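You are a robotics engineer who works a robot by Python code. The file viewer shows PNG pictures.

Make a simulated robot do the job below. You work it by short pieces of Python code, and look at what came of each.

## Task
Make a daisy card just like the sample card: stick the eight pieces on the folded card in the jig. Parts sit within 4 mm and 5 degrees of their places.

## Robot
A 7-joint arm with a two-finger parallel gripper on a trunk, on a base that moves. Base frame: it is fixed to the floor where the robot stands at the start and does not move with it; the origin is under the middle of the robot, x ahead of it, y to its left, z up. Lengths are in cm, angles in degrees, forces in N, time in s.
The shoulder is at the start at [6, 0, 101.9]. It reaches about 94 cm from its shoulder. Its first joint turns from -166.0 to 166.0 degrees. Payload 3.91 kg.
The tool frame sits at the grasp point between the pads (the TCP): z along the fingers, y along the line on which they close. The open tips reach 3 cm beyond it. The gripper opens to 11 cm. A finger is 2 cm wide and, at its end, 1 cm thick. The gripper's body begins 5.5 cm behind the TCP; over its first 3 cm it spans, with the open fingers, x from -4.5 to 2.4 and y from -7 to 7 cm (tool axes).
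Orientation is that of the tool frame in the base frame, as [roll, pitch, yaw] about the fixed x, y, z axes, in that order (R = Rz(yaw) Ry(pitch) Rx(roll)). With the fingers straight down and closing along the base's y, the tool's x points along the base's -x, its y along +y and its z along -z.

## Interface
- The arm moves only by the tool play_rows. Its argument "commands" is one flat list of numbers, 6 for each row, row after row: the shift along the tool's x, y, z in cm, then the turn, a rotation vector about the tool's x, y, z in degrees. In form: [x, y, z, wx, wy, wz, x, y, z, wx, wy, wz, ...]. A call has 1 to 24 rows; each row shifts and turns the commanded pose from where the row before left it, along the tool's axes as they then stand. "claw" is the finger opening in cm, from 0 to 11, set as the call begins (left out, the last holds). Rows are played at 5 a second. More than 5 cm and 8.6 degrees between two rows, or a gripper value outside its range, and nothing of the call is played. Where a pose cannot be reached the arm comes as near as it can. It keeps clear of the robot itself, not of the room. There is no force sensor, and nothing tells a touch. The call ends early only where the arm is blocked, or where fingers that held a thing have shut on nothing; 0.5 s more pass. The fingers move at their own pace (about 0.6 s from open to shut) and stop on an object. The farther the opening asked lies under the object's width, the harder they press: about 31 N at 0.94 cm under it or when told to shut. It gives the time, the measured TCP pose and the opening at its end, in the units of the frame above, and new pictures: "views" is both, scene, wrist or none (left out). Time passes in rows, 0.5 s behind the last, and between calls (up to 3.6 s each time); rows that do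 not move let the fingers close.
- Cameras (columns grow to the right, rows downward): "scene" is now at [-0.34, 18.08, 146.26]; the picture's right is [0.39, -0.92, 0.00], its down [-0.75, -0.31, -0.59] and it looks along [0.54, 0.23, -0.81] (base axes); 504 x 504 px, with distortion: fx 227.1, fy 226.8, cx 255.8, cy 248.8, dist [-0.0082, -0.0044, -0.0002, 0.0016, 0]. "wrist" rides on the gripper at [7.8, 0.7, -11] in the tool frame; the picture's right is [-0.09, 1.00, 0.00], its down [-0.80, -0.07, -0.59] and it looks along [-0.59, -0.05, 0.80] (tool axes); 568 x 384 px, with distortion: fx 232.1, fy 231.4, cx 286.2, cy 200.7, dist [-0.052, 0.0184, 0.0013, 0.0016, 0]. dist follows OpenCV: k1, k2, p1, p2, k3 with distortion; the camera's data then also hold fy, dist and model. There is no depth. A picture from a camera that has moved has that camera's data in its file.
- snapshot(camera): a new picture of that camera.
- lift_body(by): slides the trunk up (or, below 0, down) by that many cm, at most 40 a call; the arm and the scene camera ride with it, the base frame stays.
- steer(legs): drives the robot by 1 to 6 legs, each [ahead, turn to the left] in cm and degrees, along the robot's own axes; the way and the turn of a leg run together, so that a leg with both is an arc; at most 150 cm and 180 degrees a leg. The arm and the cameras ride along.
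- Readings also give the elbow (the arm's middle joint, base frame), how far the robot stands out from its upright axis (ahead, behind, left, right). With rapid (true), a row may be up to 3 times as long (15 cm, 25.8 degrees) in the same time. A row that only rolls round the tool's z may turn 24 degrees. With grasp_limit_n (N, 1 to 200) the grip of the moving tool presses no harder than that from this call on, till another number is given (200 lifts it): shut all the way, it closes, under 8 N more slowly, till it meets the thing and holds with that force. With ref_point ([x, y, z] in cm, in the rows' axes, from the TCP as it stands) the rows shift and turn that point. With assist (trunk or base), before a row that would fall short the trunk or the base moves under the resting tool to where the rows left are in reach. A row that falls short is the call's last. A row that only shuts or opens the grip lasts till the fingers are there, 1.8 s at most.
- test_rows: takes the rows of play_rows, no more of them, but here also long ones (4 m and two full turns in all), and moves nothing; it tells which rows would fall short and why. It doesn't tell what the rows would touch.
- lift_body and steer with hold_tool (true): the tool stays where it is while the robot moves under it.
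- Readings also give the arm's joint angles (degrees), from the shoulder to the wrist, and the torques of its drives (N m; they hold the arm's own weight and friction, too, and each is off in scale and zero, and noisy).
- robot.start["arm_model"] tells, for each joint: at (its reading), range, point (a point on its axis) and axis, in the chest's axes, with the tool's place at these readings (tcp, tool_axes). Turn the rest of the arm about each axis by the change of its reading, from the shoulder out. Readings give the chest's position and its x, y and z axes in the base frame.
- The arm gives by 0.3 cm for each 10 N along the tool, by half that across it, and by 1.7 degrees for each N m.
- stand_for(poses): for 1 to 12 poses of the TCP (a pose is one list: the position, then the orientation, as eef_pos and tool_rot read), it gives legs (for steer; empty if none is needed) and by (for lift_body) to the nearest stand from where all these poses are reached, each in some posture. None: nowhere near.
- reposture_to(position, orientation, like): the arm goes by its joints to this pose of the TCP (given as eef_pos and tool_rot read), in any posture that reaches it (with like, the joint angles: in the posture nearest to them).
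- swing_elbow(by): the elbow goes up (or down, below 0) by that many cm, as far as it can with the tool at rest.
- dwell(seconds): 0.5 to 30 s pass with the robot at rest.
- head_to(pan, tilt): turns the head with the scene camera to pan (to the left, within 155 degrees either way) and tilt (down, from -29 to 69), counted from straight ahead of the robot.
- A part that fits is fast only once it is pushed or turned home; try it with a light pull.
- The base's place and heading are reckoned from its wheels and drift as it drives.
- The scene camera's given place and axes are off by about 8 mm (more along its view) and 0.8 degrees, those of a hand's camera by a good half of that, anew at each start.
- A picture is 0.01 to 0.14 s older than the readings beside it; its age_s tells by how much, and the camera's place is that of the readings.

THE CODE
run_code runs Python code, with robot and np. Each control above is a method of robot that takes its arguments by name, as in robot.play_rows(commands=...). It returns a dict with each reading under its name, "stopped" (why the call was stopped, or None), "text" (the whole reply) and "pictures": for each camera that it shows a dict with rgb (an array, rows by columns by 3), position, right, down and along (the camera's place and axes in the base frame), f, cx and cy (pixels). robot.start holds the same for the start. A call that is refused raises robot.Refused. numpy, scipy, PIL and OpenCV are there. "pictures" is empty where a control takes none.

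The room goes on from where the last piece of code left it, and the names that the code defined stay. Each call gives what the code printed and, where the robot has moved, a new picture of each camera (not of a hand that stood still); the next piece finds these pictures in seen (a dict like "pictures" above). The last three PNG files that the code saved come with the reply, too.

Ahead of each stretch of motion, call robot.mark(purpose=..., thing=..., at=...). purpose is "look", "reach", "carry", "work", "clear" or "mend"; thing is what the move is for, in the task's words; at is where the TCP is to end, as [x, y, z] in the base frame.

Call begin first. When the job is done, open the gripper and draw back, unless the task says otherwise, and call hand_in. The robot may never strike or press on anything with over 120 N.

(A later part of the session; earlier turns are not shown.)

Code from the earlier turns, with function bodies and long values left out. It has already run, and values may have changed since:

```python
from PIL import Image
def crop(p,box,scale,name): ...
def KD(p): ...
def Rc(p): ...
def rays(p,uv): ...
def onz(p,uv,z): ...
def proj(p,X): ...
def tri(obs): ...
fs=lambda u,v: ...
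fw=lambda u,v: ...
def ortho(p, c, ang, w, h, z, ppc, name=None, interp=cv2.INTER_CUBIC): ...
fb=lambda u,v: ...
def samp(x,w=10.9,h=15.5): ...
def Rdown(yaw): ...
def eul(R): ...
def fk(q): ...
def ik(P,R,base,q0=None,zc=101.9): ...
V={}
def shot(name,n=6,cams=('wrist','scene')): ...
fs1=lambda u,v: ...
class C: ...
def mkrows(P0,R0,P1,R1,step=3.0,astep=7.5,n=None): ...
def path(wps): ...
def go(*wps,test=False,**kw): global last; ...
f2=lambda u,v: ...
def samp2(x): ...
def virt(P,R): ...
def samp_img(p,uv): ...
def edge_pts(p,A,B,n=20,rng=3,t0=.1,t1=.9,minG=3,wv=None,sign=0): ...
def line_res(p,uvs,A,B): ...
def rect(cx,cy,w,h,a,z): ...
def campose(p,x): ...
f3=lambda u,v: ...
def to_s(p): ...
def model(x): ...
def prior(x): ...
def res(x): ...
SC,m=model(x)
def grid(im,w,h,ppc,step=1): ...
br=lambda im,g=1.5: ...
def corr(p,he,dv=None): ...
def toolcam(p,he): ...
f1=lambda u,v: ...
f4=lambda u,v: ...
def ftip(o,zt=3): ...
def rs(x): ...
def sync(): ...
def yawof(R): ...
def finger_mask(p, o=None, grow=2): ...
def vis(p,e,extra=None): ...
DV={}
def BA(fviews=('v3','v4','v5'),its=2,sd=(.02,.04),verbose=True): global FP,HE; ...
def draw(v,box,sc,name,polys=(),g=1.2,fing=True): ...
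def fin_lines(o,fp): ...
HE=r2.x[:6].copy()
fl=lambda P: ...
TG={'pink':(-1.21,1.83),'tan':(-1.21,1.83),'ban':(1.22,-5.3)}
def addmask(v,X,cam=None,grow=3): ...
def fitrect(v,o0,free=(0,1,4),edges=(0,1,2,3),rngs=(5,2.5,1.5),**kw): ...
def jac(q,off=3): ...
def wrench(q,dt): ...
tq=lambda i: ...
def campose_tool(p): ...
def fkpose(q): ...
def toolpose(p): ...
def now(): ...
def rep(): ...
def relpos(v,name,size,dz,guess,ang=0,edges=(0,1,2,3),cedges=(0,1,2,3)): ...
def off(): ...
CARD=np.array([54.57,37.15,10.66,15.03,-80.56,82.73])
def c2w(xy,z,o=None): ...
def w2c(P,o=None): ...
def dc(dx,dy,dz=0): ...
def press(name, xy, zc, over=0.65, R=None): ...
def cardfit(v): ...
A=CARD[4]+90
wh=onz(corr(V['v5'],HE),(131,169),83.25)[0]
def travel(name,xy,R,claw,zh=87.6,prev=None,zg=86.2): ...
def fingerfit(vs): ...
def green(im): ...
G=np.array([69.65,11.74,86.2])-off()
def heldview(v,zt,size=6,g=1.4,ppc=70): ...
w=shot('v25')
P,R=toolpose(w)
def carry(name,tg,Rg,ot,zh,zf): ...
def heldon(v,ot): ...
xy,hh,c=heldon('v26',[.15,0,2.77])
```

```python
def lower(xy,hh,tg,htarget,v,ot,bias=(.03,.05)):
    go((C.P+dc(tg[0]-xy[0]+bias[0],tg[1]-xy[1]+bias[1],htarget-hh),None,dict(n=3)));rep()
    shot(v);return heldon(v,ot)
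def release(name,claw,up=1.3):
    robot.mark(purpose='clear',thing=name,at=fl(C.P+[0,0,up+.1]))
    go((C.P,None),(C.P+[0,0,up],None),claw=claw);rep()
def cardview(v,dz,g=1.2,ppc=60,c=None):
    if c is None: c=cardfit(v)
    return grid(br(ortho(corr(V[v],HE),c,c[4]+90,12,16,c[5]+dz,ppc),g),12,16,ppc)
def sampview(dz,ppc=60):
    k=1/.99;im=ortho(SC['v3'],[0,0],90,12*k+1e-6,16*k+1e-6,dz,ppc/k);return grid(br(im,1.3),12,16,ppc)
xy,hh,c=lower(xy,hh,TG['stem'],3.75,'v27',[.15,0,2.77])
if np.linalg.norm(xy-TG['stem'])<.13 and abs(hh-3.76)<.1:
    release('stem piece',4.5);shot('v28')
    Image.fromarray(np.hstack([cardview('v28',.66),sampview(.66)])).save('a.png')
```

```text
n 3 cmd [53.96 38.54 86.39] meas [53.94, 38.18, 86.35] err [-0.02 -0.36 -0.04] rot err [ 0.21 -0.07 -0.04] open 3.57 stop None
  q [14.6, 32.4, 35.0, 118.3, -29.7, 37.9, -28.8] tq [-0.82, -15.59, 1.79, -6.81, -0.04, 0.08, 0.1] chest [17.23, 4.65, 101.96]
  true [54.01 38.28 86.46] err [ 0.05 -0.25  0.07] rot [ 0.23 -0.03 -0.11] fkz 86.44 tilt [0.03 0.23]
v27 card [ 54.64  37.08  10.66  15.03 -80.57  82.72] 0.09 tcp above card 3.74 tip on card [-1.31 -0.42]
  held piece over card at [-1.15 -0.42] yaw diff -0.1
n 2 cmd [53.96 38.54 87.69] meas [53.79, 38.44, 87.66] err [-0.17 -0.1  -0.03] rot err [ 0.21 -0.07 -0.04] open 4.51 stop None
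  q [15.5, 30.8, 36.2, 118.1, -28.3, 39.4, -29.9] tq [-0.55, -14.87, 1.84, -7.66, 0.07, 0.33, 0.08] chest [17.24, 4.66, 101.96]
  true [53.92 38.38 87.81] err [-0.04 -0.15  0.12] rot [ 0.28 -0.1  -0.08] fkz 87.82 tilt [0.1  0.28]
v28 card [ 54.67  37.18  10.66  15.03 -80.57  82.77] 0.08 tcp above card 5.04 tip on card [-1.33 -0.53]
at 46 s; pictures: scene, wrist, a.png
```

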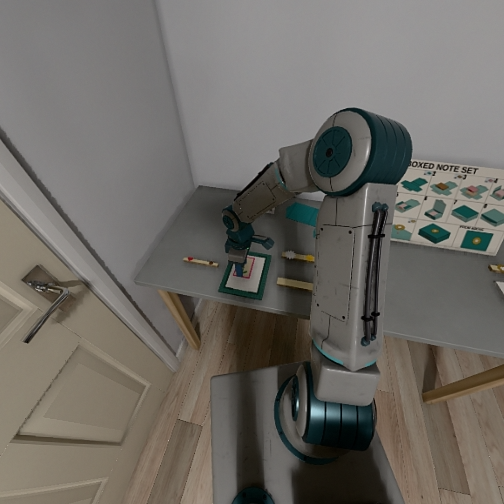

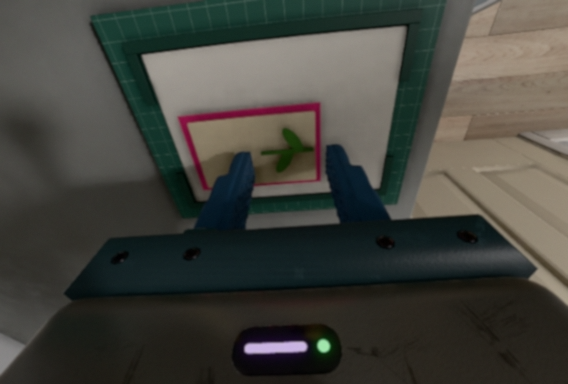

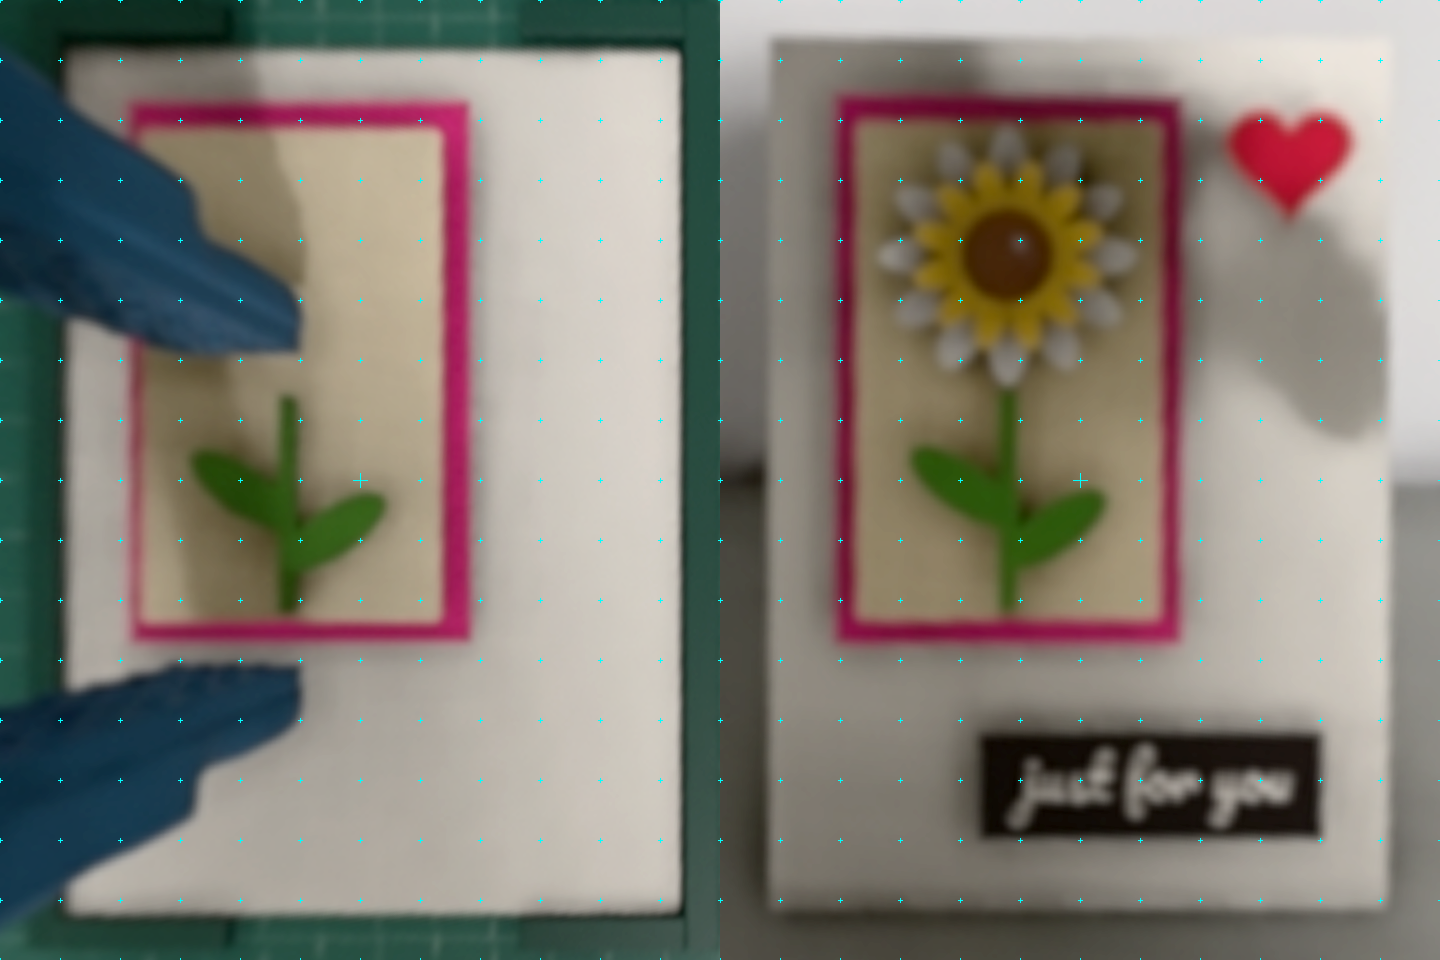

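```python
CARD[:2]=[54.63,37.14];CARD[5]=82.77
t0=press('stem',c2w((-1.2,-.5),0),82.77+3.9)
shot('v29');Image.fromarray(cardview('v29',.66)).save('a.png')
WH=c2w((-.18,.15),83.35,np.r_[wh[:2],0,0,CARD[4]]);print(WH)
Rg=Rdown(CARD[4]+180)
travel('white petals piece',WH[:2]+[-.1,.2],Rg,5.8,prev='stem piece')
w=shot('v30');P,R=toolpose(w)
Image.fromarray(np.hstack([grid(br(ortho(corr(V[v],HE,DV.get(v)),WH,A,6,6,83.35,70),1.3),6,6,70) for v in ('v4','v6','v30')])).save('b.png')
```

```text
n 9 cmd [53.98 38.39 85.9 ] meas [53.93, 38.25, 86.56] err [-0.05 -0.14  0.66] rot err [ 0.35 -0.25 -0.04] open 0.03 stop None
  q [14.6, 32.2, 34.9, 118.3, -29.6, 37.9, -29.0] tq [-0.62, -9.5, 0.49, -2.37, 0.03, -0.23, 0.07] chest [17.32, 4.6, 102.06]
  true [54.06 38.26 86.57] err [ 0.08 -0.13  0.67] rot [ 0.28 -0.18 -0.11] fkz 86.55 tilt [0.18 0.28]
  wrench [ 5.52  4.98 16.1  -1.69  1.53 -0.01]
v29 card [ 54.65  37.2   10.66  15.03 -80.55  82.66] 0.1 tcp above card 3.9 tip on card [-1.16 -0.39]
[67.44 25.09 83.35]
n 1 cmd [53.98 38.39 87.9 ] meas [53.93, 38.01, 87.93] err [-0.05 -0.38  0.03] rot err [ 0.23 -0.16 -0.14] open 0.03 stop None
  q [15.8, 30.6, 36.2, 118.1, -27.9, 39.6, -30.5] tq [-0.64, -14.73, 1.93, -7.8, -0.01, 0.18, 0.08] chest [17.36, 4.64, 101.99]
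n 7 cmd [67.34 25.29 87.6 ] meas [67.13, 24.83, 87.64] err [-0.21 -0.46  0.04] rot err [ 0.21 -0.07 -0.04] open 5.8 stop None
  q [36.5, 35.5, 35.1, 109.7, -28.6, 43.6, -54.4] tq [-0.87, -17.05, 1.93, -7.44, -0.03, 0.03, 0.13] chest [17.33, 4.62, 101.99]
  true [67.35 24.93 87.72] err [ 0.   -0.36  0.12] rot [ 0.21 -0.04 -0.01] fkz 87.7 tilt [0.04 0.21]
at 50 s; pictures: scene, wrist, a.png, b.png
```

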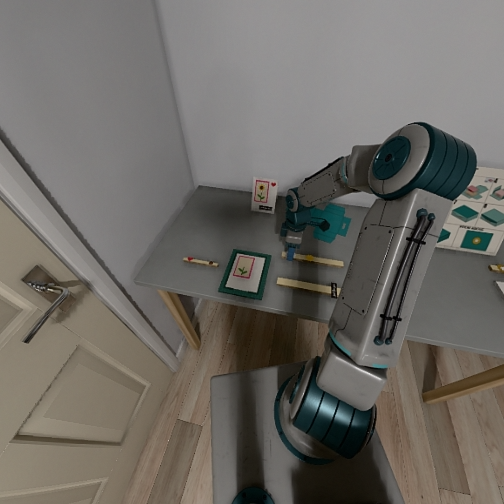

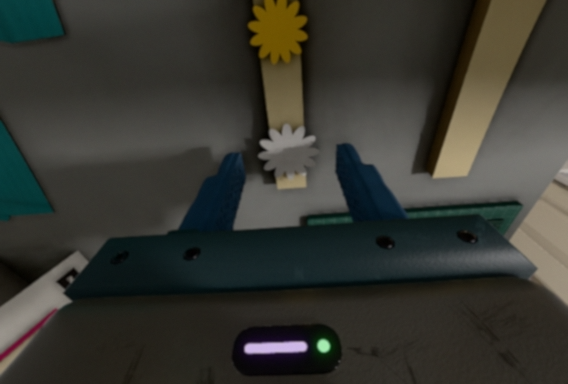

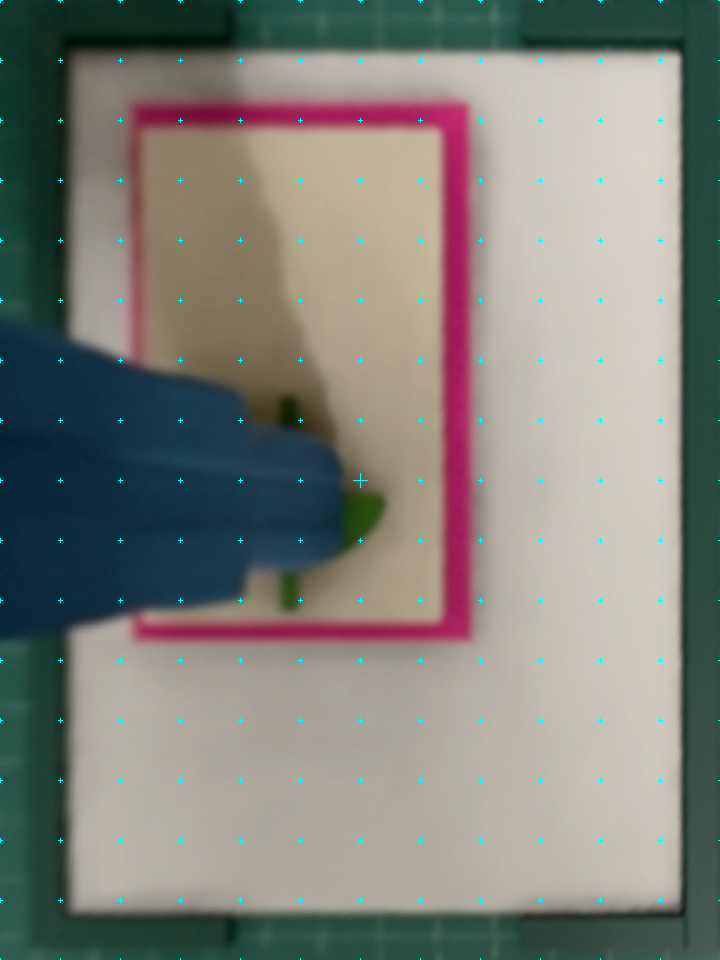

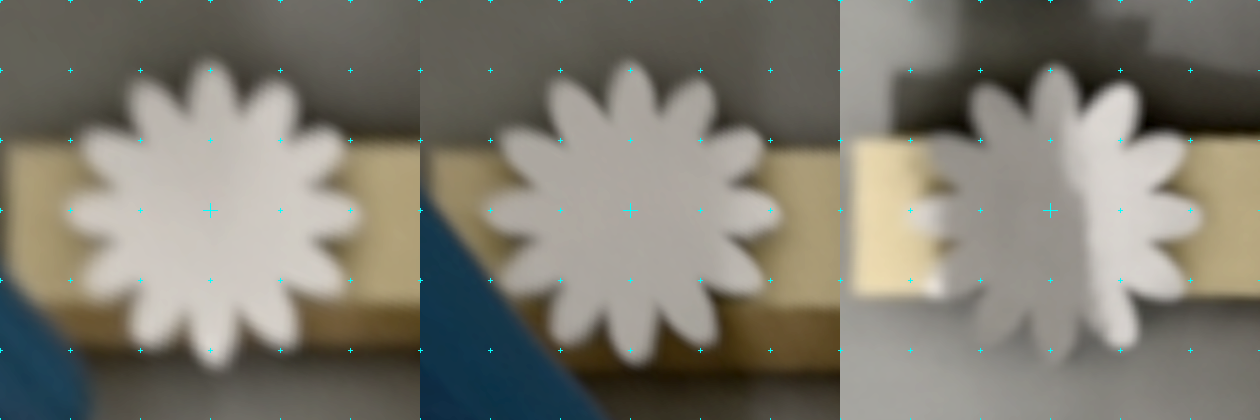

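```python
G=np.array([67.4,25.0,86.29])-off()
go((G,Rdown(CARD[4]+180-15),dict(n=3)));rep()
shot('v31')
go((C.P,None),claw=3.2,grasp_limit_n=5);rep()
w=shot('v32');P,R=toolpose(w)
Image.fromarray(np.hstack([heldview(v,P[2]-83.37,8) for v in ('v31','v32')])).save('b.png')
```

```text
n 3 cmd [67.4  25.36 86.17] meas [67.26, 25.11, 86.03] err [-0.14 -0.25 -0.14] rot err [ 0.18 -0.22 -0.44] open 5.8 stop None
  q [32.4, 36.0, 30.0, 109.8, -26.4, 40.9, -40.6] tq [-0.95, -17.13, 1.92, -7.77, 0.04, 0.13, 0.14] chest [17.35, 4.62, 101.99]
  true [67.42 25.17 86.2 ] err [ 0.02 -0.19  0.03] rot [ 0.18 -0.14 -0.46] fkz 86.22 tilt [0.14 0.18]
n 1 cmd [67.4  25.36 86.17] meas [67.37, 25.01, 86.06] err [-0.03 -0.35 -0.11] rot err [ 0.12  0.19 -0.14] open 4.0 stop None
  q [32.4, 36.2, 30.1, 109.5, -26.3, 41.4, -41.0] tq [-1.02, -17.02, 1.71, -7.86, -0.03, 0.05, 0.11] chest [17.36, 4.62, 101.99]
  true [67.47 25.2  86.18] err [ 0.07 -0.16  0.01] rot [ 0.13  0.18 -0.12] fkz 86.2 tilt [-0.18  0.13]
at 54 s; pictures: scene, wrist, b.png
```

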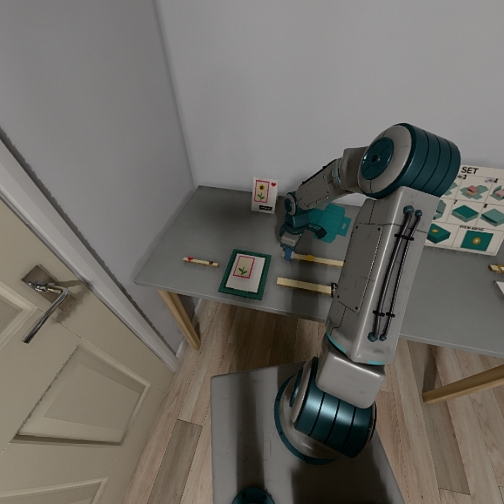

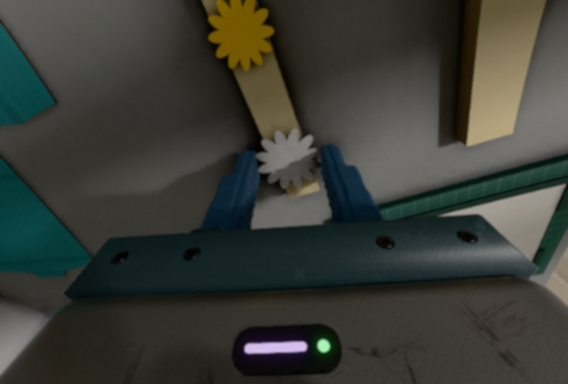

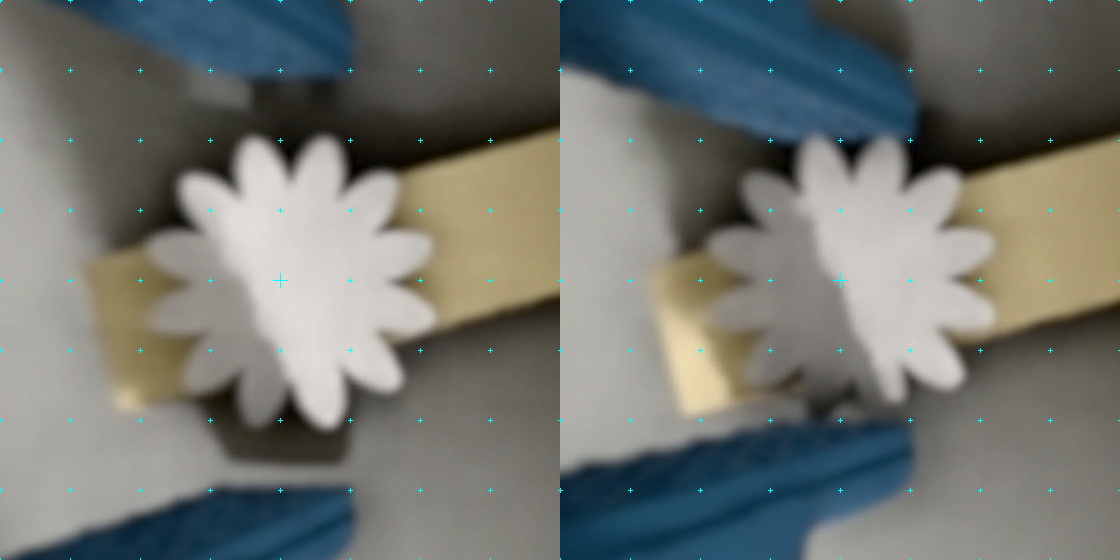

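```python
TG['fl']=(-1.21,3.76)
carry('white petals piece',TG['fl'],Rdown(CARD[4]+180-15),(.14,-.02),87.5,86.7)
shot('v33');xy,hh,c=heldon('v33',[.14,-.02,2.81])
Image.fromarray(np.hstack([heldview(v,2.81,8) for v in ('v32','v33')])).save('b.png')
```

```text
n 8 cmd [58.08 39.19 87.38] meas [58.15, 38.79, 87.12] err [ 0.07 -0.4  -0.26] rot err [ 0.01  0.1  -0.14] open 4.0 stop None
  q [13.0, 34.0, 30.5, 111.1, -25.1, 41.6, -21.7] tq [-0.97, -16.62, 2.11, -8.1, 0.11, 0.09, 0.14] chest [17.35, 4.64, 101.99]
  true [58.16 38.9  87.28] err [ 0.07 -0.3  -0.1 ] rot [ 0.04  0.13 -0.15] fkz 87.3 tilt [-0.13  0.04]
v33 card [ 54.61  37.06  10.66  15.03 -80.57  82.77] 0.07 tcp above card 4.52 tip on card [-1.23  3.79]
  held piece over card at [-1.09  3.77] yaw diff -15.14
at 56 s; pictures: scene, wrist, b.png
```

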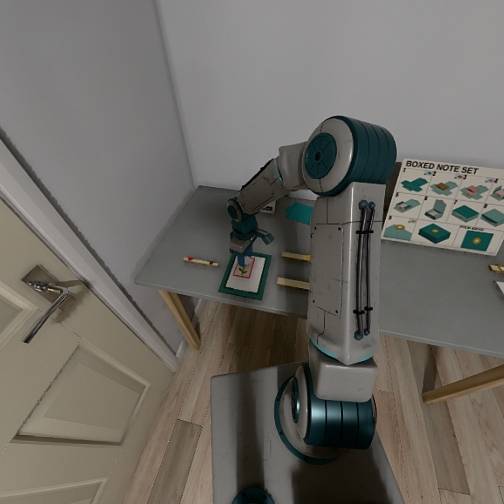

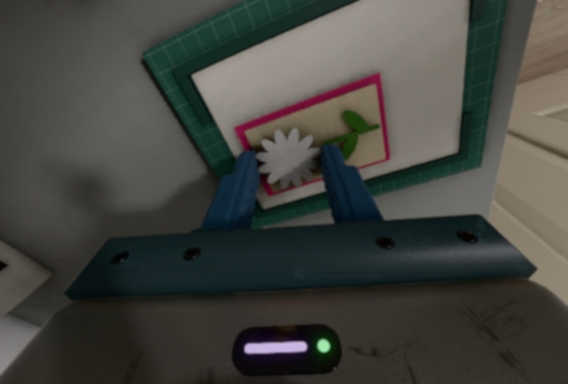

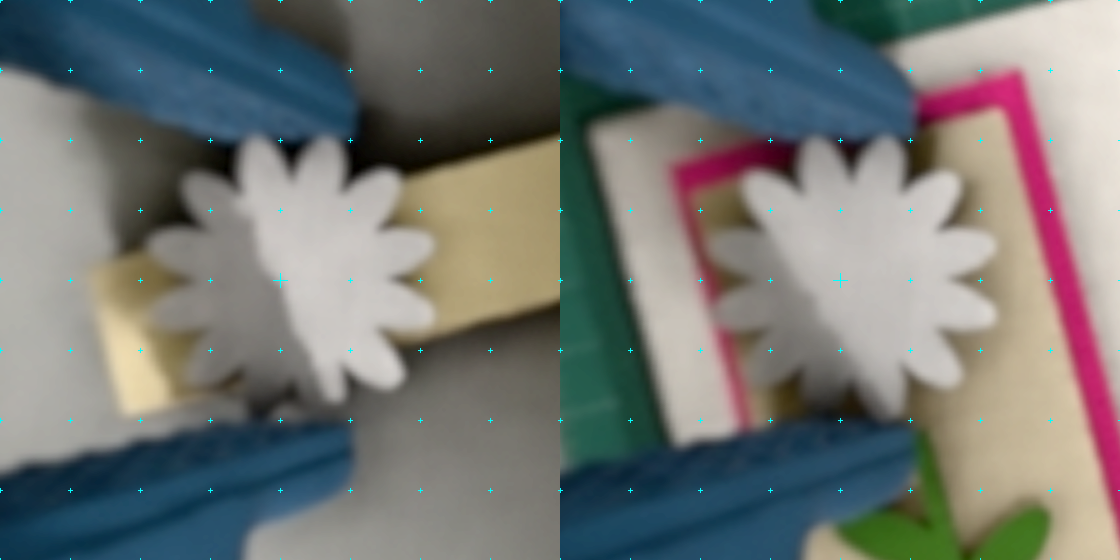

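```python
xy,hh,c=lower(xy,hh,TG['fl'],3.97,'v34',[.14,-.02,2.81],bias=(0,.04))
if np.linalg.norm(xy-TG['fl'])<.13 and xy[1]>3.7 and abs(hh-3.99)<.08:
    release('white petals piece',5.0);shot('v35')
    Image.fromarray(np.hstack([cardview('v35',.66),sampview(.66)])).save('a.png')
```

```text
n 3 cmd [58.09 39.31 86.83] meas [58.07, 38.99, 86.72] err [-0.02 -0.32 -0.11] rot err [ 0.12  0.19 -0.14] open 4.0 stop None
  q [12.6, 34.6, 30.2, 111.0, -25.4, 41.1, -21.3] tq [-1.15, -16.88, 1.56, -7.32, -0.02, 0.05, 0.13] chest [17.35, 4.62, 101.99]
  true [58.13 39.08 86.82] err [ 0.04 -0.24 -0.02] rot [ 0.13  0.18 -0.18] fkz 86.83 tilt [-0.18  0.13]
v34 card [ 54.59  37.08  10.66  15.03 -80.58  82.73] 0.06 tcp above card 4.08 tip on card [-1.39  3.81]
  held piece over card at [-1.25  3.79] yaw diff -15.16
at 57 s; pictures: scene, wrist
```

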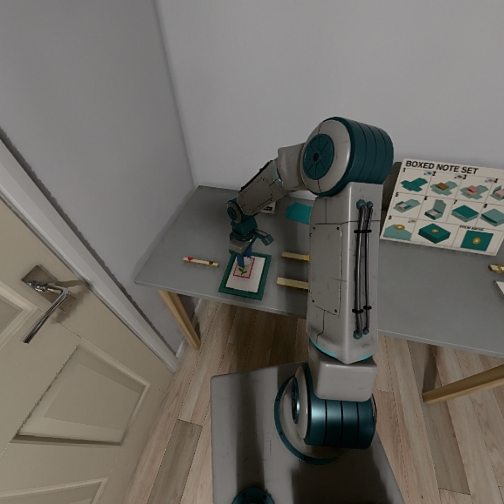

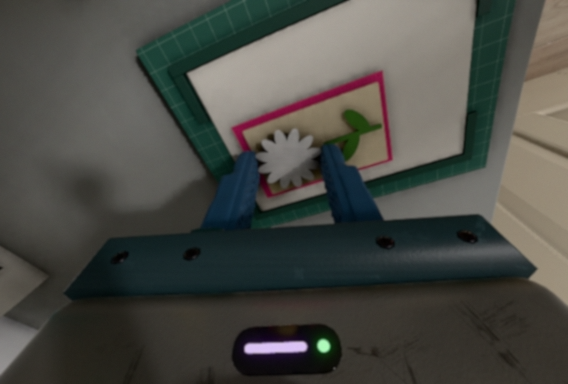

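```python
go((C.P+[0,0,-.13],None));rep();shot('v34b');xy,hh,c=heldon('v34b',[.14,-.02,2.81])
if np.linalg.norm(xy-TG['fl'])<.15 and xy[1]>3.68:
    release('white petals piece',5.0);shot('v35')
    Image.fromarray(np.hstack([cardview('v35',.66),sampview(.66)])).save('a.png')
```

```text
n 1 cmd [58.09 39.31 86.7 ] meas [58.02, 39.0, 86.7] err [-0.07 -0.31 -0.  ] rot err [ 0.12  0.19 -0.14] open 4.0 stop None
  q [12.5, 34.7, 30.1, 111.0, -25.4, 41.0, -21.3] tq [-1.12, -16.72, 1.76, -7.49, -0.01, 0.08, 0.14] chest [17.36, 4.63, 101.99]
  true [58.12 39.09 86.74] err [ 0.03 -0.22  0.04] rot [ 0.13  0.2  -0.16] fkz 86.74 tilt [-0.2   0.13]
v34b card [ 54.59  37.1   10.66  15.03 -80.56  82.77] 0.07 tcp above card 3.97 tip on card [-1.4  3.8]
  held piece over card at [-1.26  3.79] yaw diff -15.16
n 2 cmd [58.09 39.31 88.  ] meas [58.01, 38.99, 87.91] err [-0.08 -0.32 -0.09] rot err [ 0.11  0.09 -0.14] open 5.02 stop None
  q [13.9, 33.6, 31.9, 110.7, -25.2, 42.7, -21.4] tq [-0.43, -17.01, 2.29, -7.54, 0.09, 0.29, 0.08] chest [17.35, 4.62, 101.96]
  true [58.13 39.08 88.02] err [ 0.04 -0.24  0.02] rot [ 0.12  0.13 -0.17] fkz 88.03 tilt [-0.13  0.12]
v35 card [ 54.61  37.07  10.66  15.03 -80.58  82.78] 0.06 tcp above card 5.25 tip on card [-1.41  3.79]
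at 58 s; pictures: scene, wrist, a.png
```

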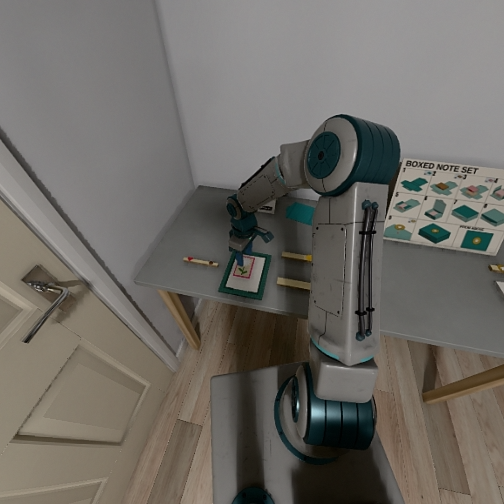

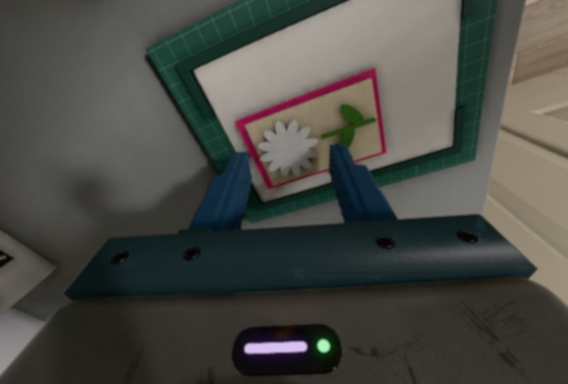

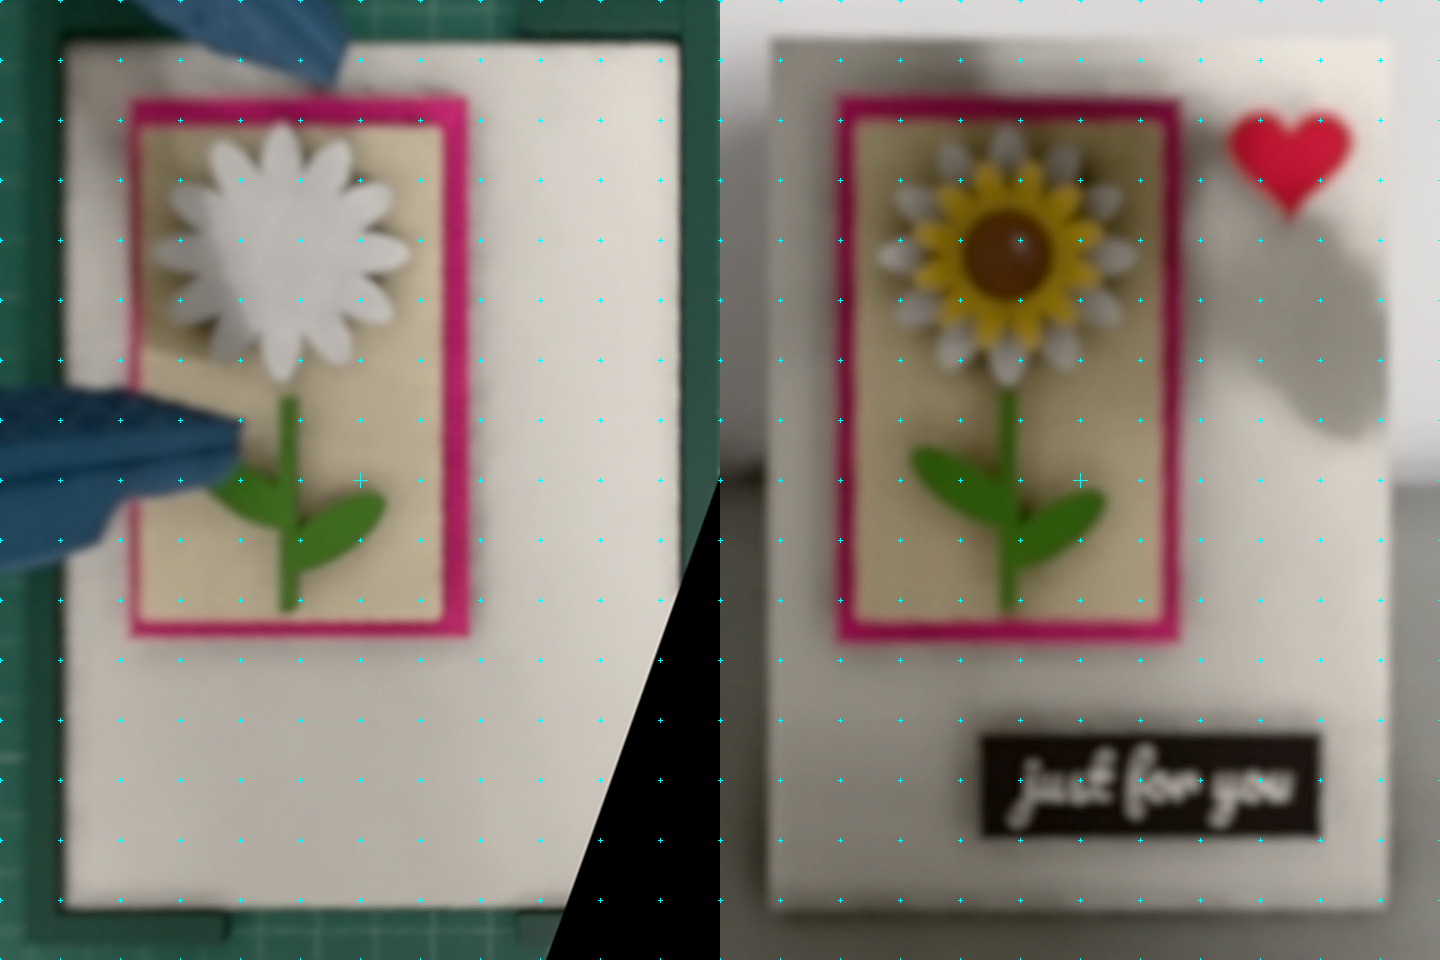

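```python
CARD[:2]=[54.61,37.1]
t0=press('white petals',c2w((-1.28,3.78),0),82.77+3.9)
shot('v36');Image.fromarray(cardview('v36',.66)).save('a.png')
YE=onz(corr(V['v30'],HE),(278,29),83.35)[0];print(YE)
Rg=Rdown(CARD[4]+180)
travel('yellow petals piece',YE[:2]+[0,.3],Rg,4.7,prev='white petals piece')
w=shot('v37');P,R=toolpose(w)
Image.fromarray(np.hstack([grid(br(ortho(corr(V[v],HE,DV.get(v)),YE,A,6,6,83.35,70),1.3),6,6,70) for v in ('v6','v30','v37')])).save('b.png')
```

```text
n 9 cmd [58.09 39.22 86.  ] meas [58.07, 38.87, 86.62] err [-0.02 -0.35  0.62] rot err [ 0.29 -0.13 -0.14] open 0.01 stop None
  q [13.0, 34.8, 30.7, 111.2, -26.4, 40.8, -20.5] tq [-1.42, -11.82, 1.08, -3.02, 0.13, 0.2, 0.11] chest [17.26, 4.54, 101.88]
  true [58.16 39.03 86.7 ] err [ 0.08 -0.2   0.7 ] rot [ 0.26 -0.12 -0.14] fkz 86.69 tilt [0.12 0.26]
  wrench [ 4.39  2.25 13.47 -0.61  1.09  0.04]
v36 card [ 54.62  37.11  10.66  15.03 -80.58  82.78] 0.06 tcp above card 3.92 tip on card [-1.32  3.82]
[68.5  18.   83.35]
n 1 cmd [58.09 39.22 88.  ] meas [57.81, 39.01, 88.03] err [-0.28 -0.21  0.03] rot err [ 0.11  0.09 -0.14] open 0.01 stop None
  q [13.8, 33.2, 31.8, 111.0, -25.0, 42.7, -21.5] tq [-0.45, -16.51, 1.72, -8.07, 0.04, 0.14, 0.08] chest [17.31, 4.59, 101.86]
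n 9 cmd [68.5 18.3 87.6] meas [68.41, 17.99, 87.61] err [-0.09 -0.31  0.01] rot err [ 0.36  0.26 -0.24] open 4.72 stop None
  q [44.9, 34.3, 34.7, 111.5, -27.7, 42.8, -62.8] tq [-1.06, -16.86, 1.89, -7.22, -0.03, 0.05, 0.14] chest [17.29, 4.58, 101.88]
  true [68.45 18.07 87.74] err [-0.05 -0.23  0.14] rot [ 0.27  0.23 -0.34] fkz 87.75 tilt [-0.23  0.27]
at 63 s; pictures: scene, wrist, a.png, b.png
```

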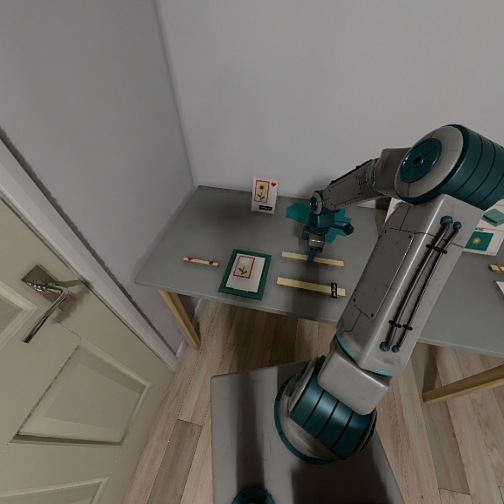

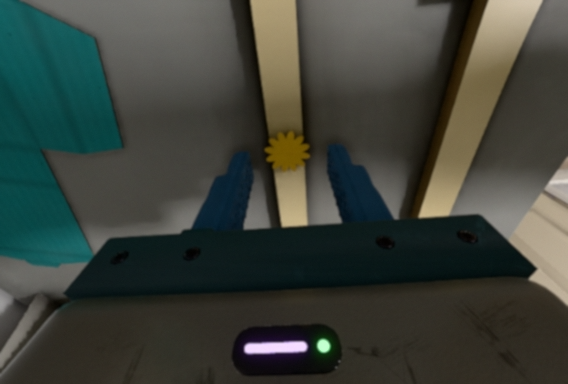

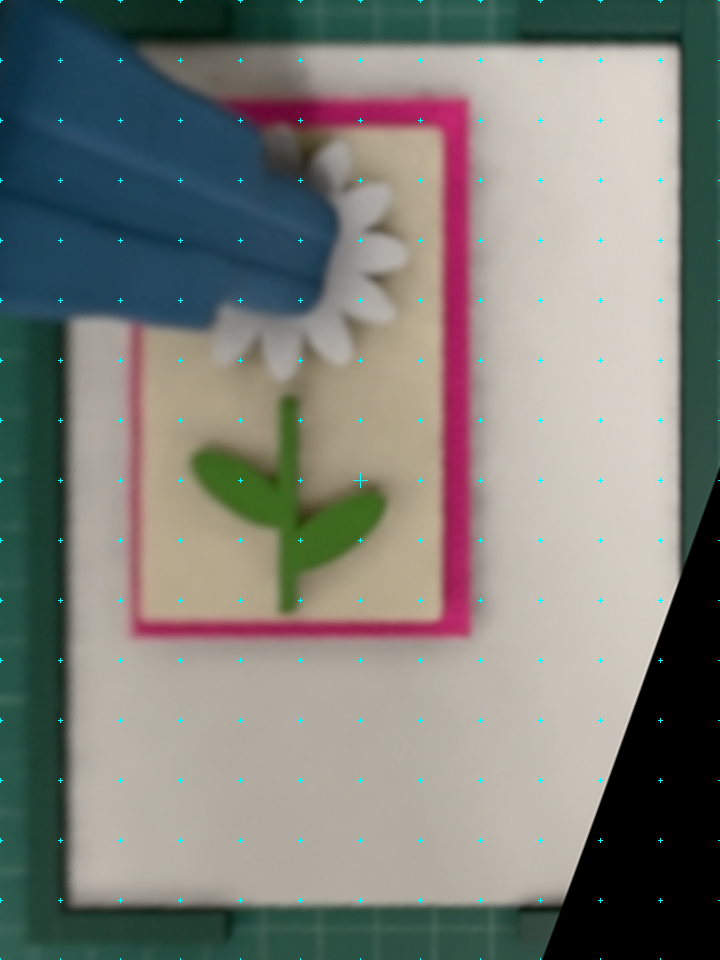

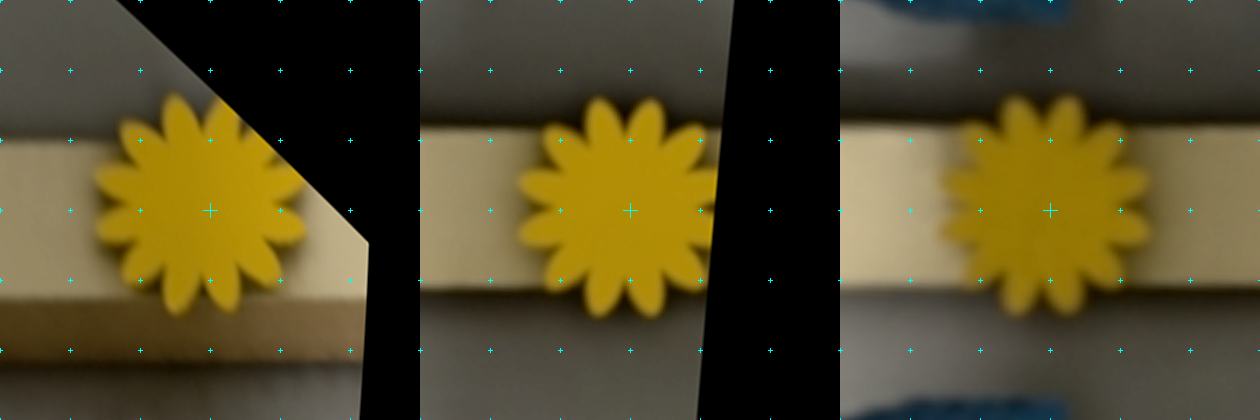

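```python
G=np.array([68.56,18.0,86.3])-off()
go((G,None,dict(n=3)));rep()
shot('v38')
go((C.P,None),claw=2.2,grasp_limit_n=5);rep()
w=shot('v39');P,R=toolpose(w);zt=P[2]-83.36;print(zt)
Image.fromarray(np.hstack([heldview(v,zt,8) for v in ('v38','v39')])).save('b.png')
```

```text
n 3 cmd [68.61 18.23 86.16] meas [68.54, 17.94, 86.1] err [-0.07 -0.29 -0.06] rot err [ 0.26  0.25 -0.24] open 4.72 stop None
  q [44.0, 35.8, 33.4, 111.6, -28.9, 41.2, -62.1] tq [-0.7, -17.55, 2.39, -7.16, 0.05, 0.16, 0.11] chest [17.42, 4.66, 101.91]
  true [68.6  17.96 86.3 ] err [-0.   -0.27  0.14] rot [ 0.21  0.18 -0.32] fkz 86.33 tilt [-0.18  0.21]
n 1 cmd [68.61 18.23 86.16] meas [68.55, 17.95, 86.07] err [-0.06 -0.28 -0.09] rot err [ 0.25  0.34 -0.24] open 3.01 stop None
  q [44.0, 35.9, 33.4, 111.5, -28.9, 41.2, -62.1] tq [-0.94, -16.74, 2.1, -7.5, 0.01, 0.06, 0.11] chest [17.41, 4.66, 101.91]
  true [68.64 17.97 86.27] err [ 0.03 -0.26  0.11] rot [ 0.21  0.23 -0.32] fkz 86.29 tilt [-0.23  0.21]
2.9065110940296535
at 66 s; pictures: scene, wrist, b.png
```

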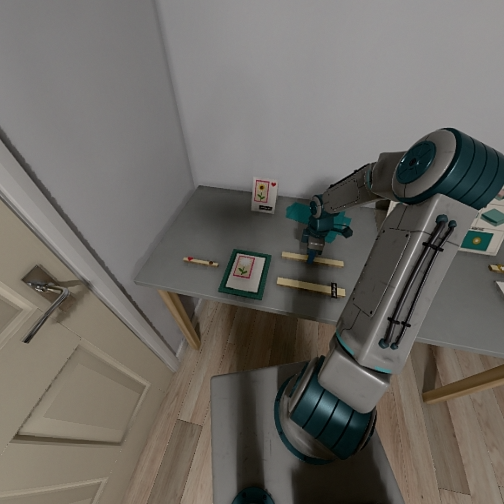

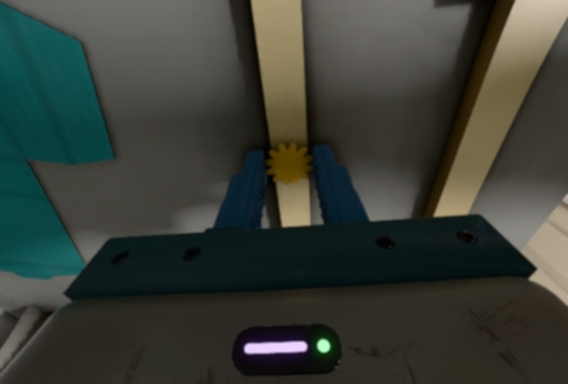

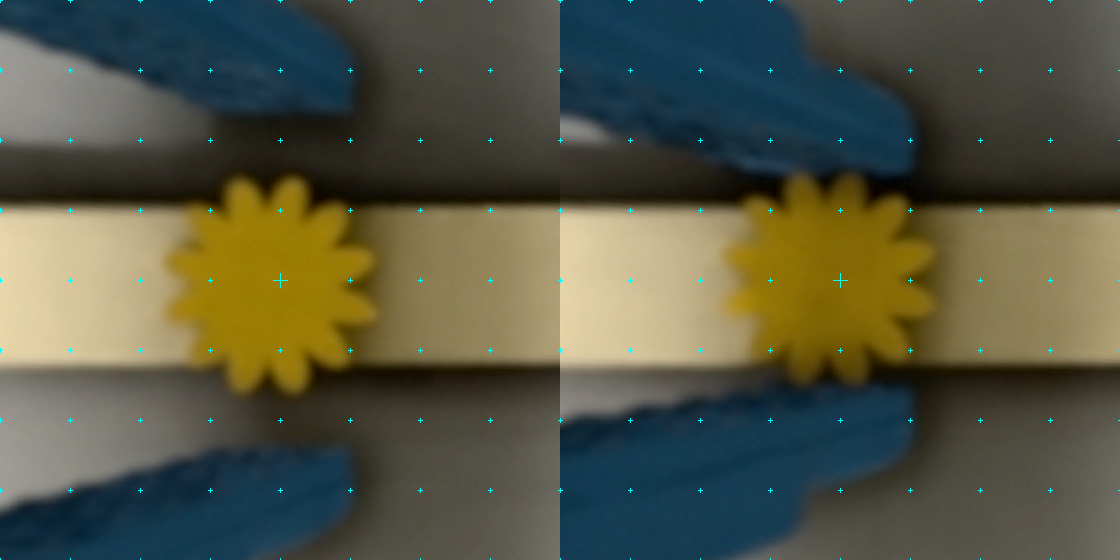

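```python
def carry(name,tg,Rg,ot,zh,zf,o=(.05,-.25,.05)):
    T=c2w(tg,zh)-Rg@[ot[0],ot[1],0]
    robot.mark(purpose='carry',thing=name,at=fl([T[0],T[1],zf]))
    T=T-o
    P0=C.P.copy();d=T-P0;d[2]=0;d/=np.linalg.norm(d)
    A_=P0+1.5*d;A_[2]=88.7;B_=T-2*d;B_[2]=max(88.7,zh+1)
    go((P0+[0,0,1],None),(A_,None),(B_,Rg),(T,Rg));rep()
TG['ye']=(-1.25,3.77);ot=[-.18,-.03,2.9]
carry('yellow petals piece',TG['ye'],Rdown(CARD[4]+180.2),ot,87.6,86.75)
shot('v40');xy,hh,c=heldon('v40',ot)
Image.fromarray(np.hstack([heldview(v,2.9,8) for v in ('v39','v40')])).save('b.png')
```

```text
n 10 cmd [58.07 39.02 87.55] meas [57.96, 38.78, 87.46] err [-0.11 -0.24 -0.09] rot err [ 0.08  0.12 -0.14] open 3.01 stop None
  q [16.5, 34.8, 35.0, 111.3, -28.7, 42.8, -34.0] tq [-0.23, -16.04, 2.29, -7.2, -0.02, 0.08, 0.15] chest [17.32, 4.61, 101.96]
  true [58.1  38.77 87.53] err [ 0.02 -0.25 -0.02] rot [ 0.07  0.09 -0.09] fkz 87.53 tilt [-0.09  0.07]
v40 card [ 54.58  37.09  10.66  15.03 -80.57  82.76] 0.08 tcp above card 4.77 tip on card [-1.08  3.74]
  held piece over card at [-1.26  3.77] yaw diff 0.13
at 68 s; pictures: scene, wrist, b.png
```

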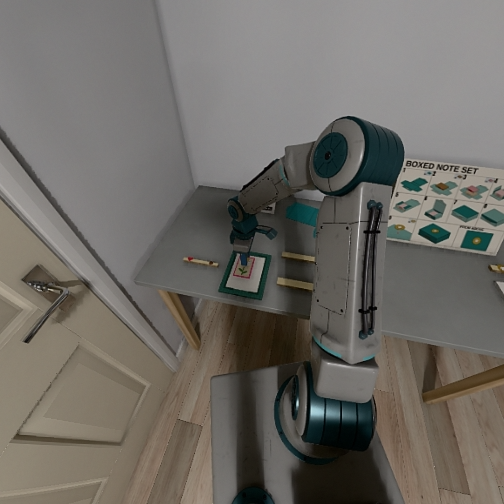

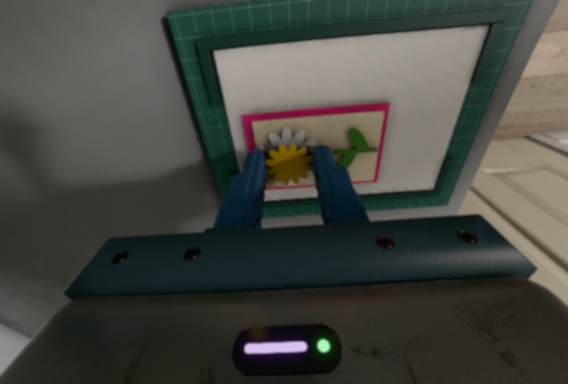

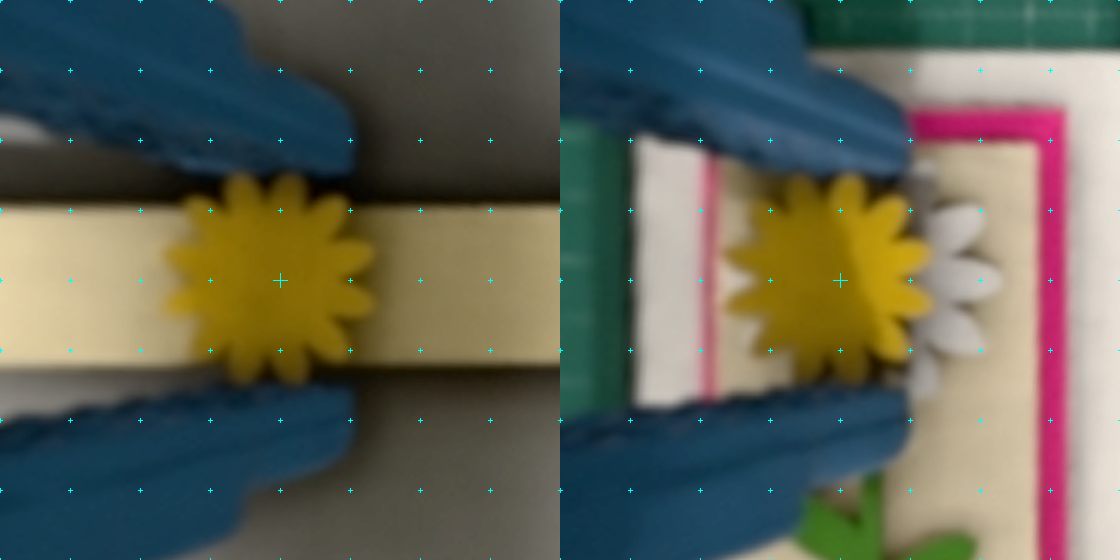

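```python
xy,hh,c=lower(xy,hh,TG['ye'],3.97,'v41',ot,bias=(0,.03))
if np.linalg.norm(xy-TG['ye'])<.13 and 3.93<hh<4.13:
    release('yellow petals piece',4.0);shot('v42')
    Image.fromarray(np.hstack([cardview('v42',.88),sampview(.88)])).save('a.png')
```

```text
n 3 cmd [58.11 39.01 86.75] meas [58.08, 38.74, 86.65] err [-0.03 -0.27 -0.1 ] rot err [ 0.07  0.21 -0.14] open 3.01 stop None
  q [16.1, 35.7, 34.4, 111.3, -29.3, 41.9, -33.6] tq [-0.76, -17.28, 2.09, -7.67, 0.01, 0.1, 0.11] chest [17.34, 4.63, 101.97]
  true [58.19 38.79 86.74] err [ 0.09 -0.22 -0.01] rot [ 0.08  0.2  -0.07] fkz 86.74 tilt [-0.2   0.08]
v41 card [ 54.58  37.08  10.66  15.03 -80.61  82.78] 0.07 tcp above card 3.96 tip on card [-1.11  3.83]
  held piece over card at [-1.28  3.86] yaw diff 0.18
n 2 cmd [58.11 39.01 88.05] meas [58.23, 38.74, 87.92] err [ 0.12 -0.27 -0.13] rot err [ 0.08  0.12 -0.14] open 3.97 stop None
  q [16.9, 34.4, 35.4, 111.0, -28.1, 43.4, -34.7] tq [-0.74, -16.25, 2.11, -8.09, 0.0, 0.3, 0.08] chest [17.34, 4.63, 101.97]
  true [58.21 38.79 88.04] err [ 0.11 -0.23 -0.01] rot [ 0.14  0.16 -0.05] fkz 88.03 tilt [-0.16  0.14]
v42 card [ 54.57  37.13  10.66  15.03 -80.62  82.75] 0.07 tcp above card 5.29 tip on card [-1.05  3.85]
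at 70 s; pictures: scene, wrist, a.png
```

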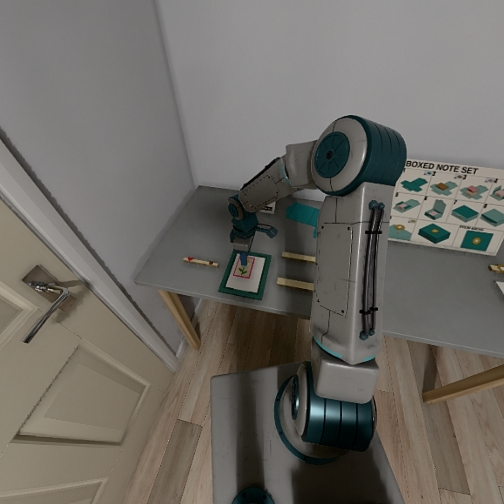

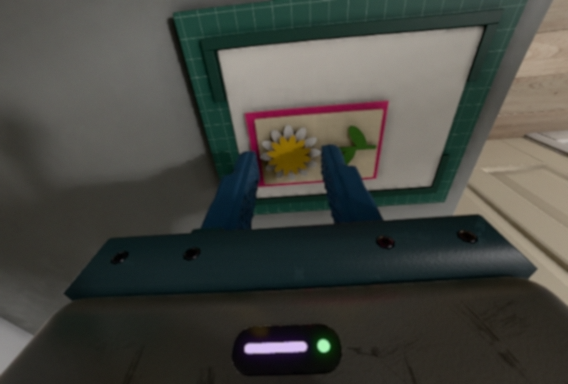

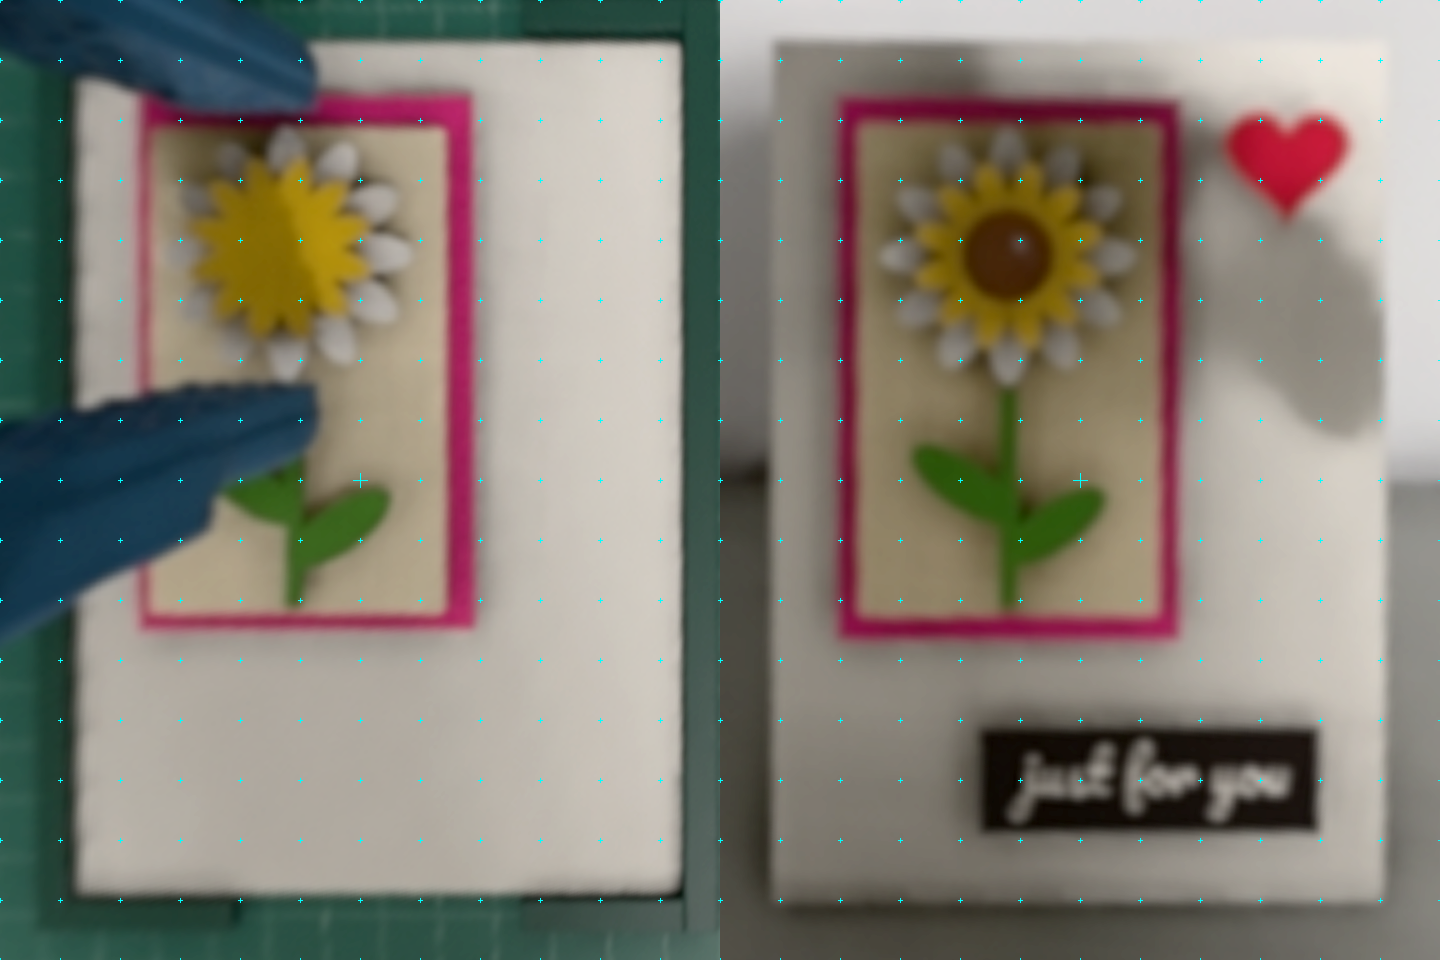

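```python
CARD[:2]=[54.59,37.1]
t0=press('yellow petals',c2w((-1.3,3.82),0),82.77+4.13)
shot('v43');Image.fromarray(cardview('v43',.88)).save('a.png')
BRN,HRT=onz(corr(V['v1'],HE,DV['v1']),[f1(1092,471),f1(1230,520)],83.4);print(BRN,HRT)
Rg=Rdown(CARD[4]+180)
travel('brown flower centre piece',BRN[:2]+[0,.25],Rg,3.2,zh=88.0,prev='yellow petals piece')
w=shot('v44');P,R=toolpose(w)
Image.fromarray(np.vstack([grid(br(ortho(corr(V[v],HE,DV.get(v)),BRN+dc(-3,0),A,16,6,83.35,70),1.4),16,6,70) for v in ('v1','v44')])).save('b.png')
draw('v44',(230,90,350,230),8,'c.png',[],g=1.5)
```

```text
n 9 cmd [58.04 39.24 86.26] meas [58.06, 38.93, 86.72] err [ 0.02 -0.31  0.46] rot err [-0.    0.    0.06] open 0.0 stop None
  q [15.6, 35.8, 34.2, 110.9, -29.3, 42.1, -33.6] tq [-1.24, -11.32, 1.22, -3.11, 0.14, -0.16, 0.08] chest [17.22, 4.52, 101.9]
  true [58.23 39.06 86.81] err [ 0.19 -0.18  0.55] rot [ 0.04 -0.01  0.04] fkz 86.78 tilt [0.01 0.04]
  wrench [ 6.31  4.15 13.17 -1.48  1.47  0.  ]
v43 card [ 54.64  37.13  10.66  15.03 -80.56  82.68] 0.08 tcp above card 4.12 tip on card [-1.31  3.86]
[52.99 49.93 83.4 ] [51.92 57.87 83.4 ]
n 1 cmd [58.04 39.24 88.26] meas [57.98, 39.05, 88.22] err [-0.06 -0.19 -0.04] rot err [0.06 0.21 0.06] open 0.0 stop None
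  q [16.4, 34.3, 35.4, 110.6, -27.7, 43.9, -34.7] tq [-0.55, -16.26, 2.21, -8.11, 0.0, 0.09, 0.1] chest [17.41, 4.66, 101.99]
n 5 cmd [52.99 50.18 88.  ] meas [52.98, 49.96, 87.82] err [-0.01 -0.22 -0.18] rot err [ 0.25 -0.26 -0.34] open 3.2 stop None
  q [0.4, 39.6, 33.6, 100.8, -28.5, 48.1, -22.3] tq [-0.4, -18.16, 2.34, -8.3, 0.0, 0.06, 0.09] chest [17.39, 4.63, 102.01]
  true [53.08 50.02 87.98] err [ 0.1  -0.15 -0.02] rot [ 0.16 -0.27 -0.31] fkz 87.98 tilt [0.27 0.16]
at 74 s; pictures: scene, wrist, a.png, b.png, c.png
```

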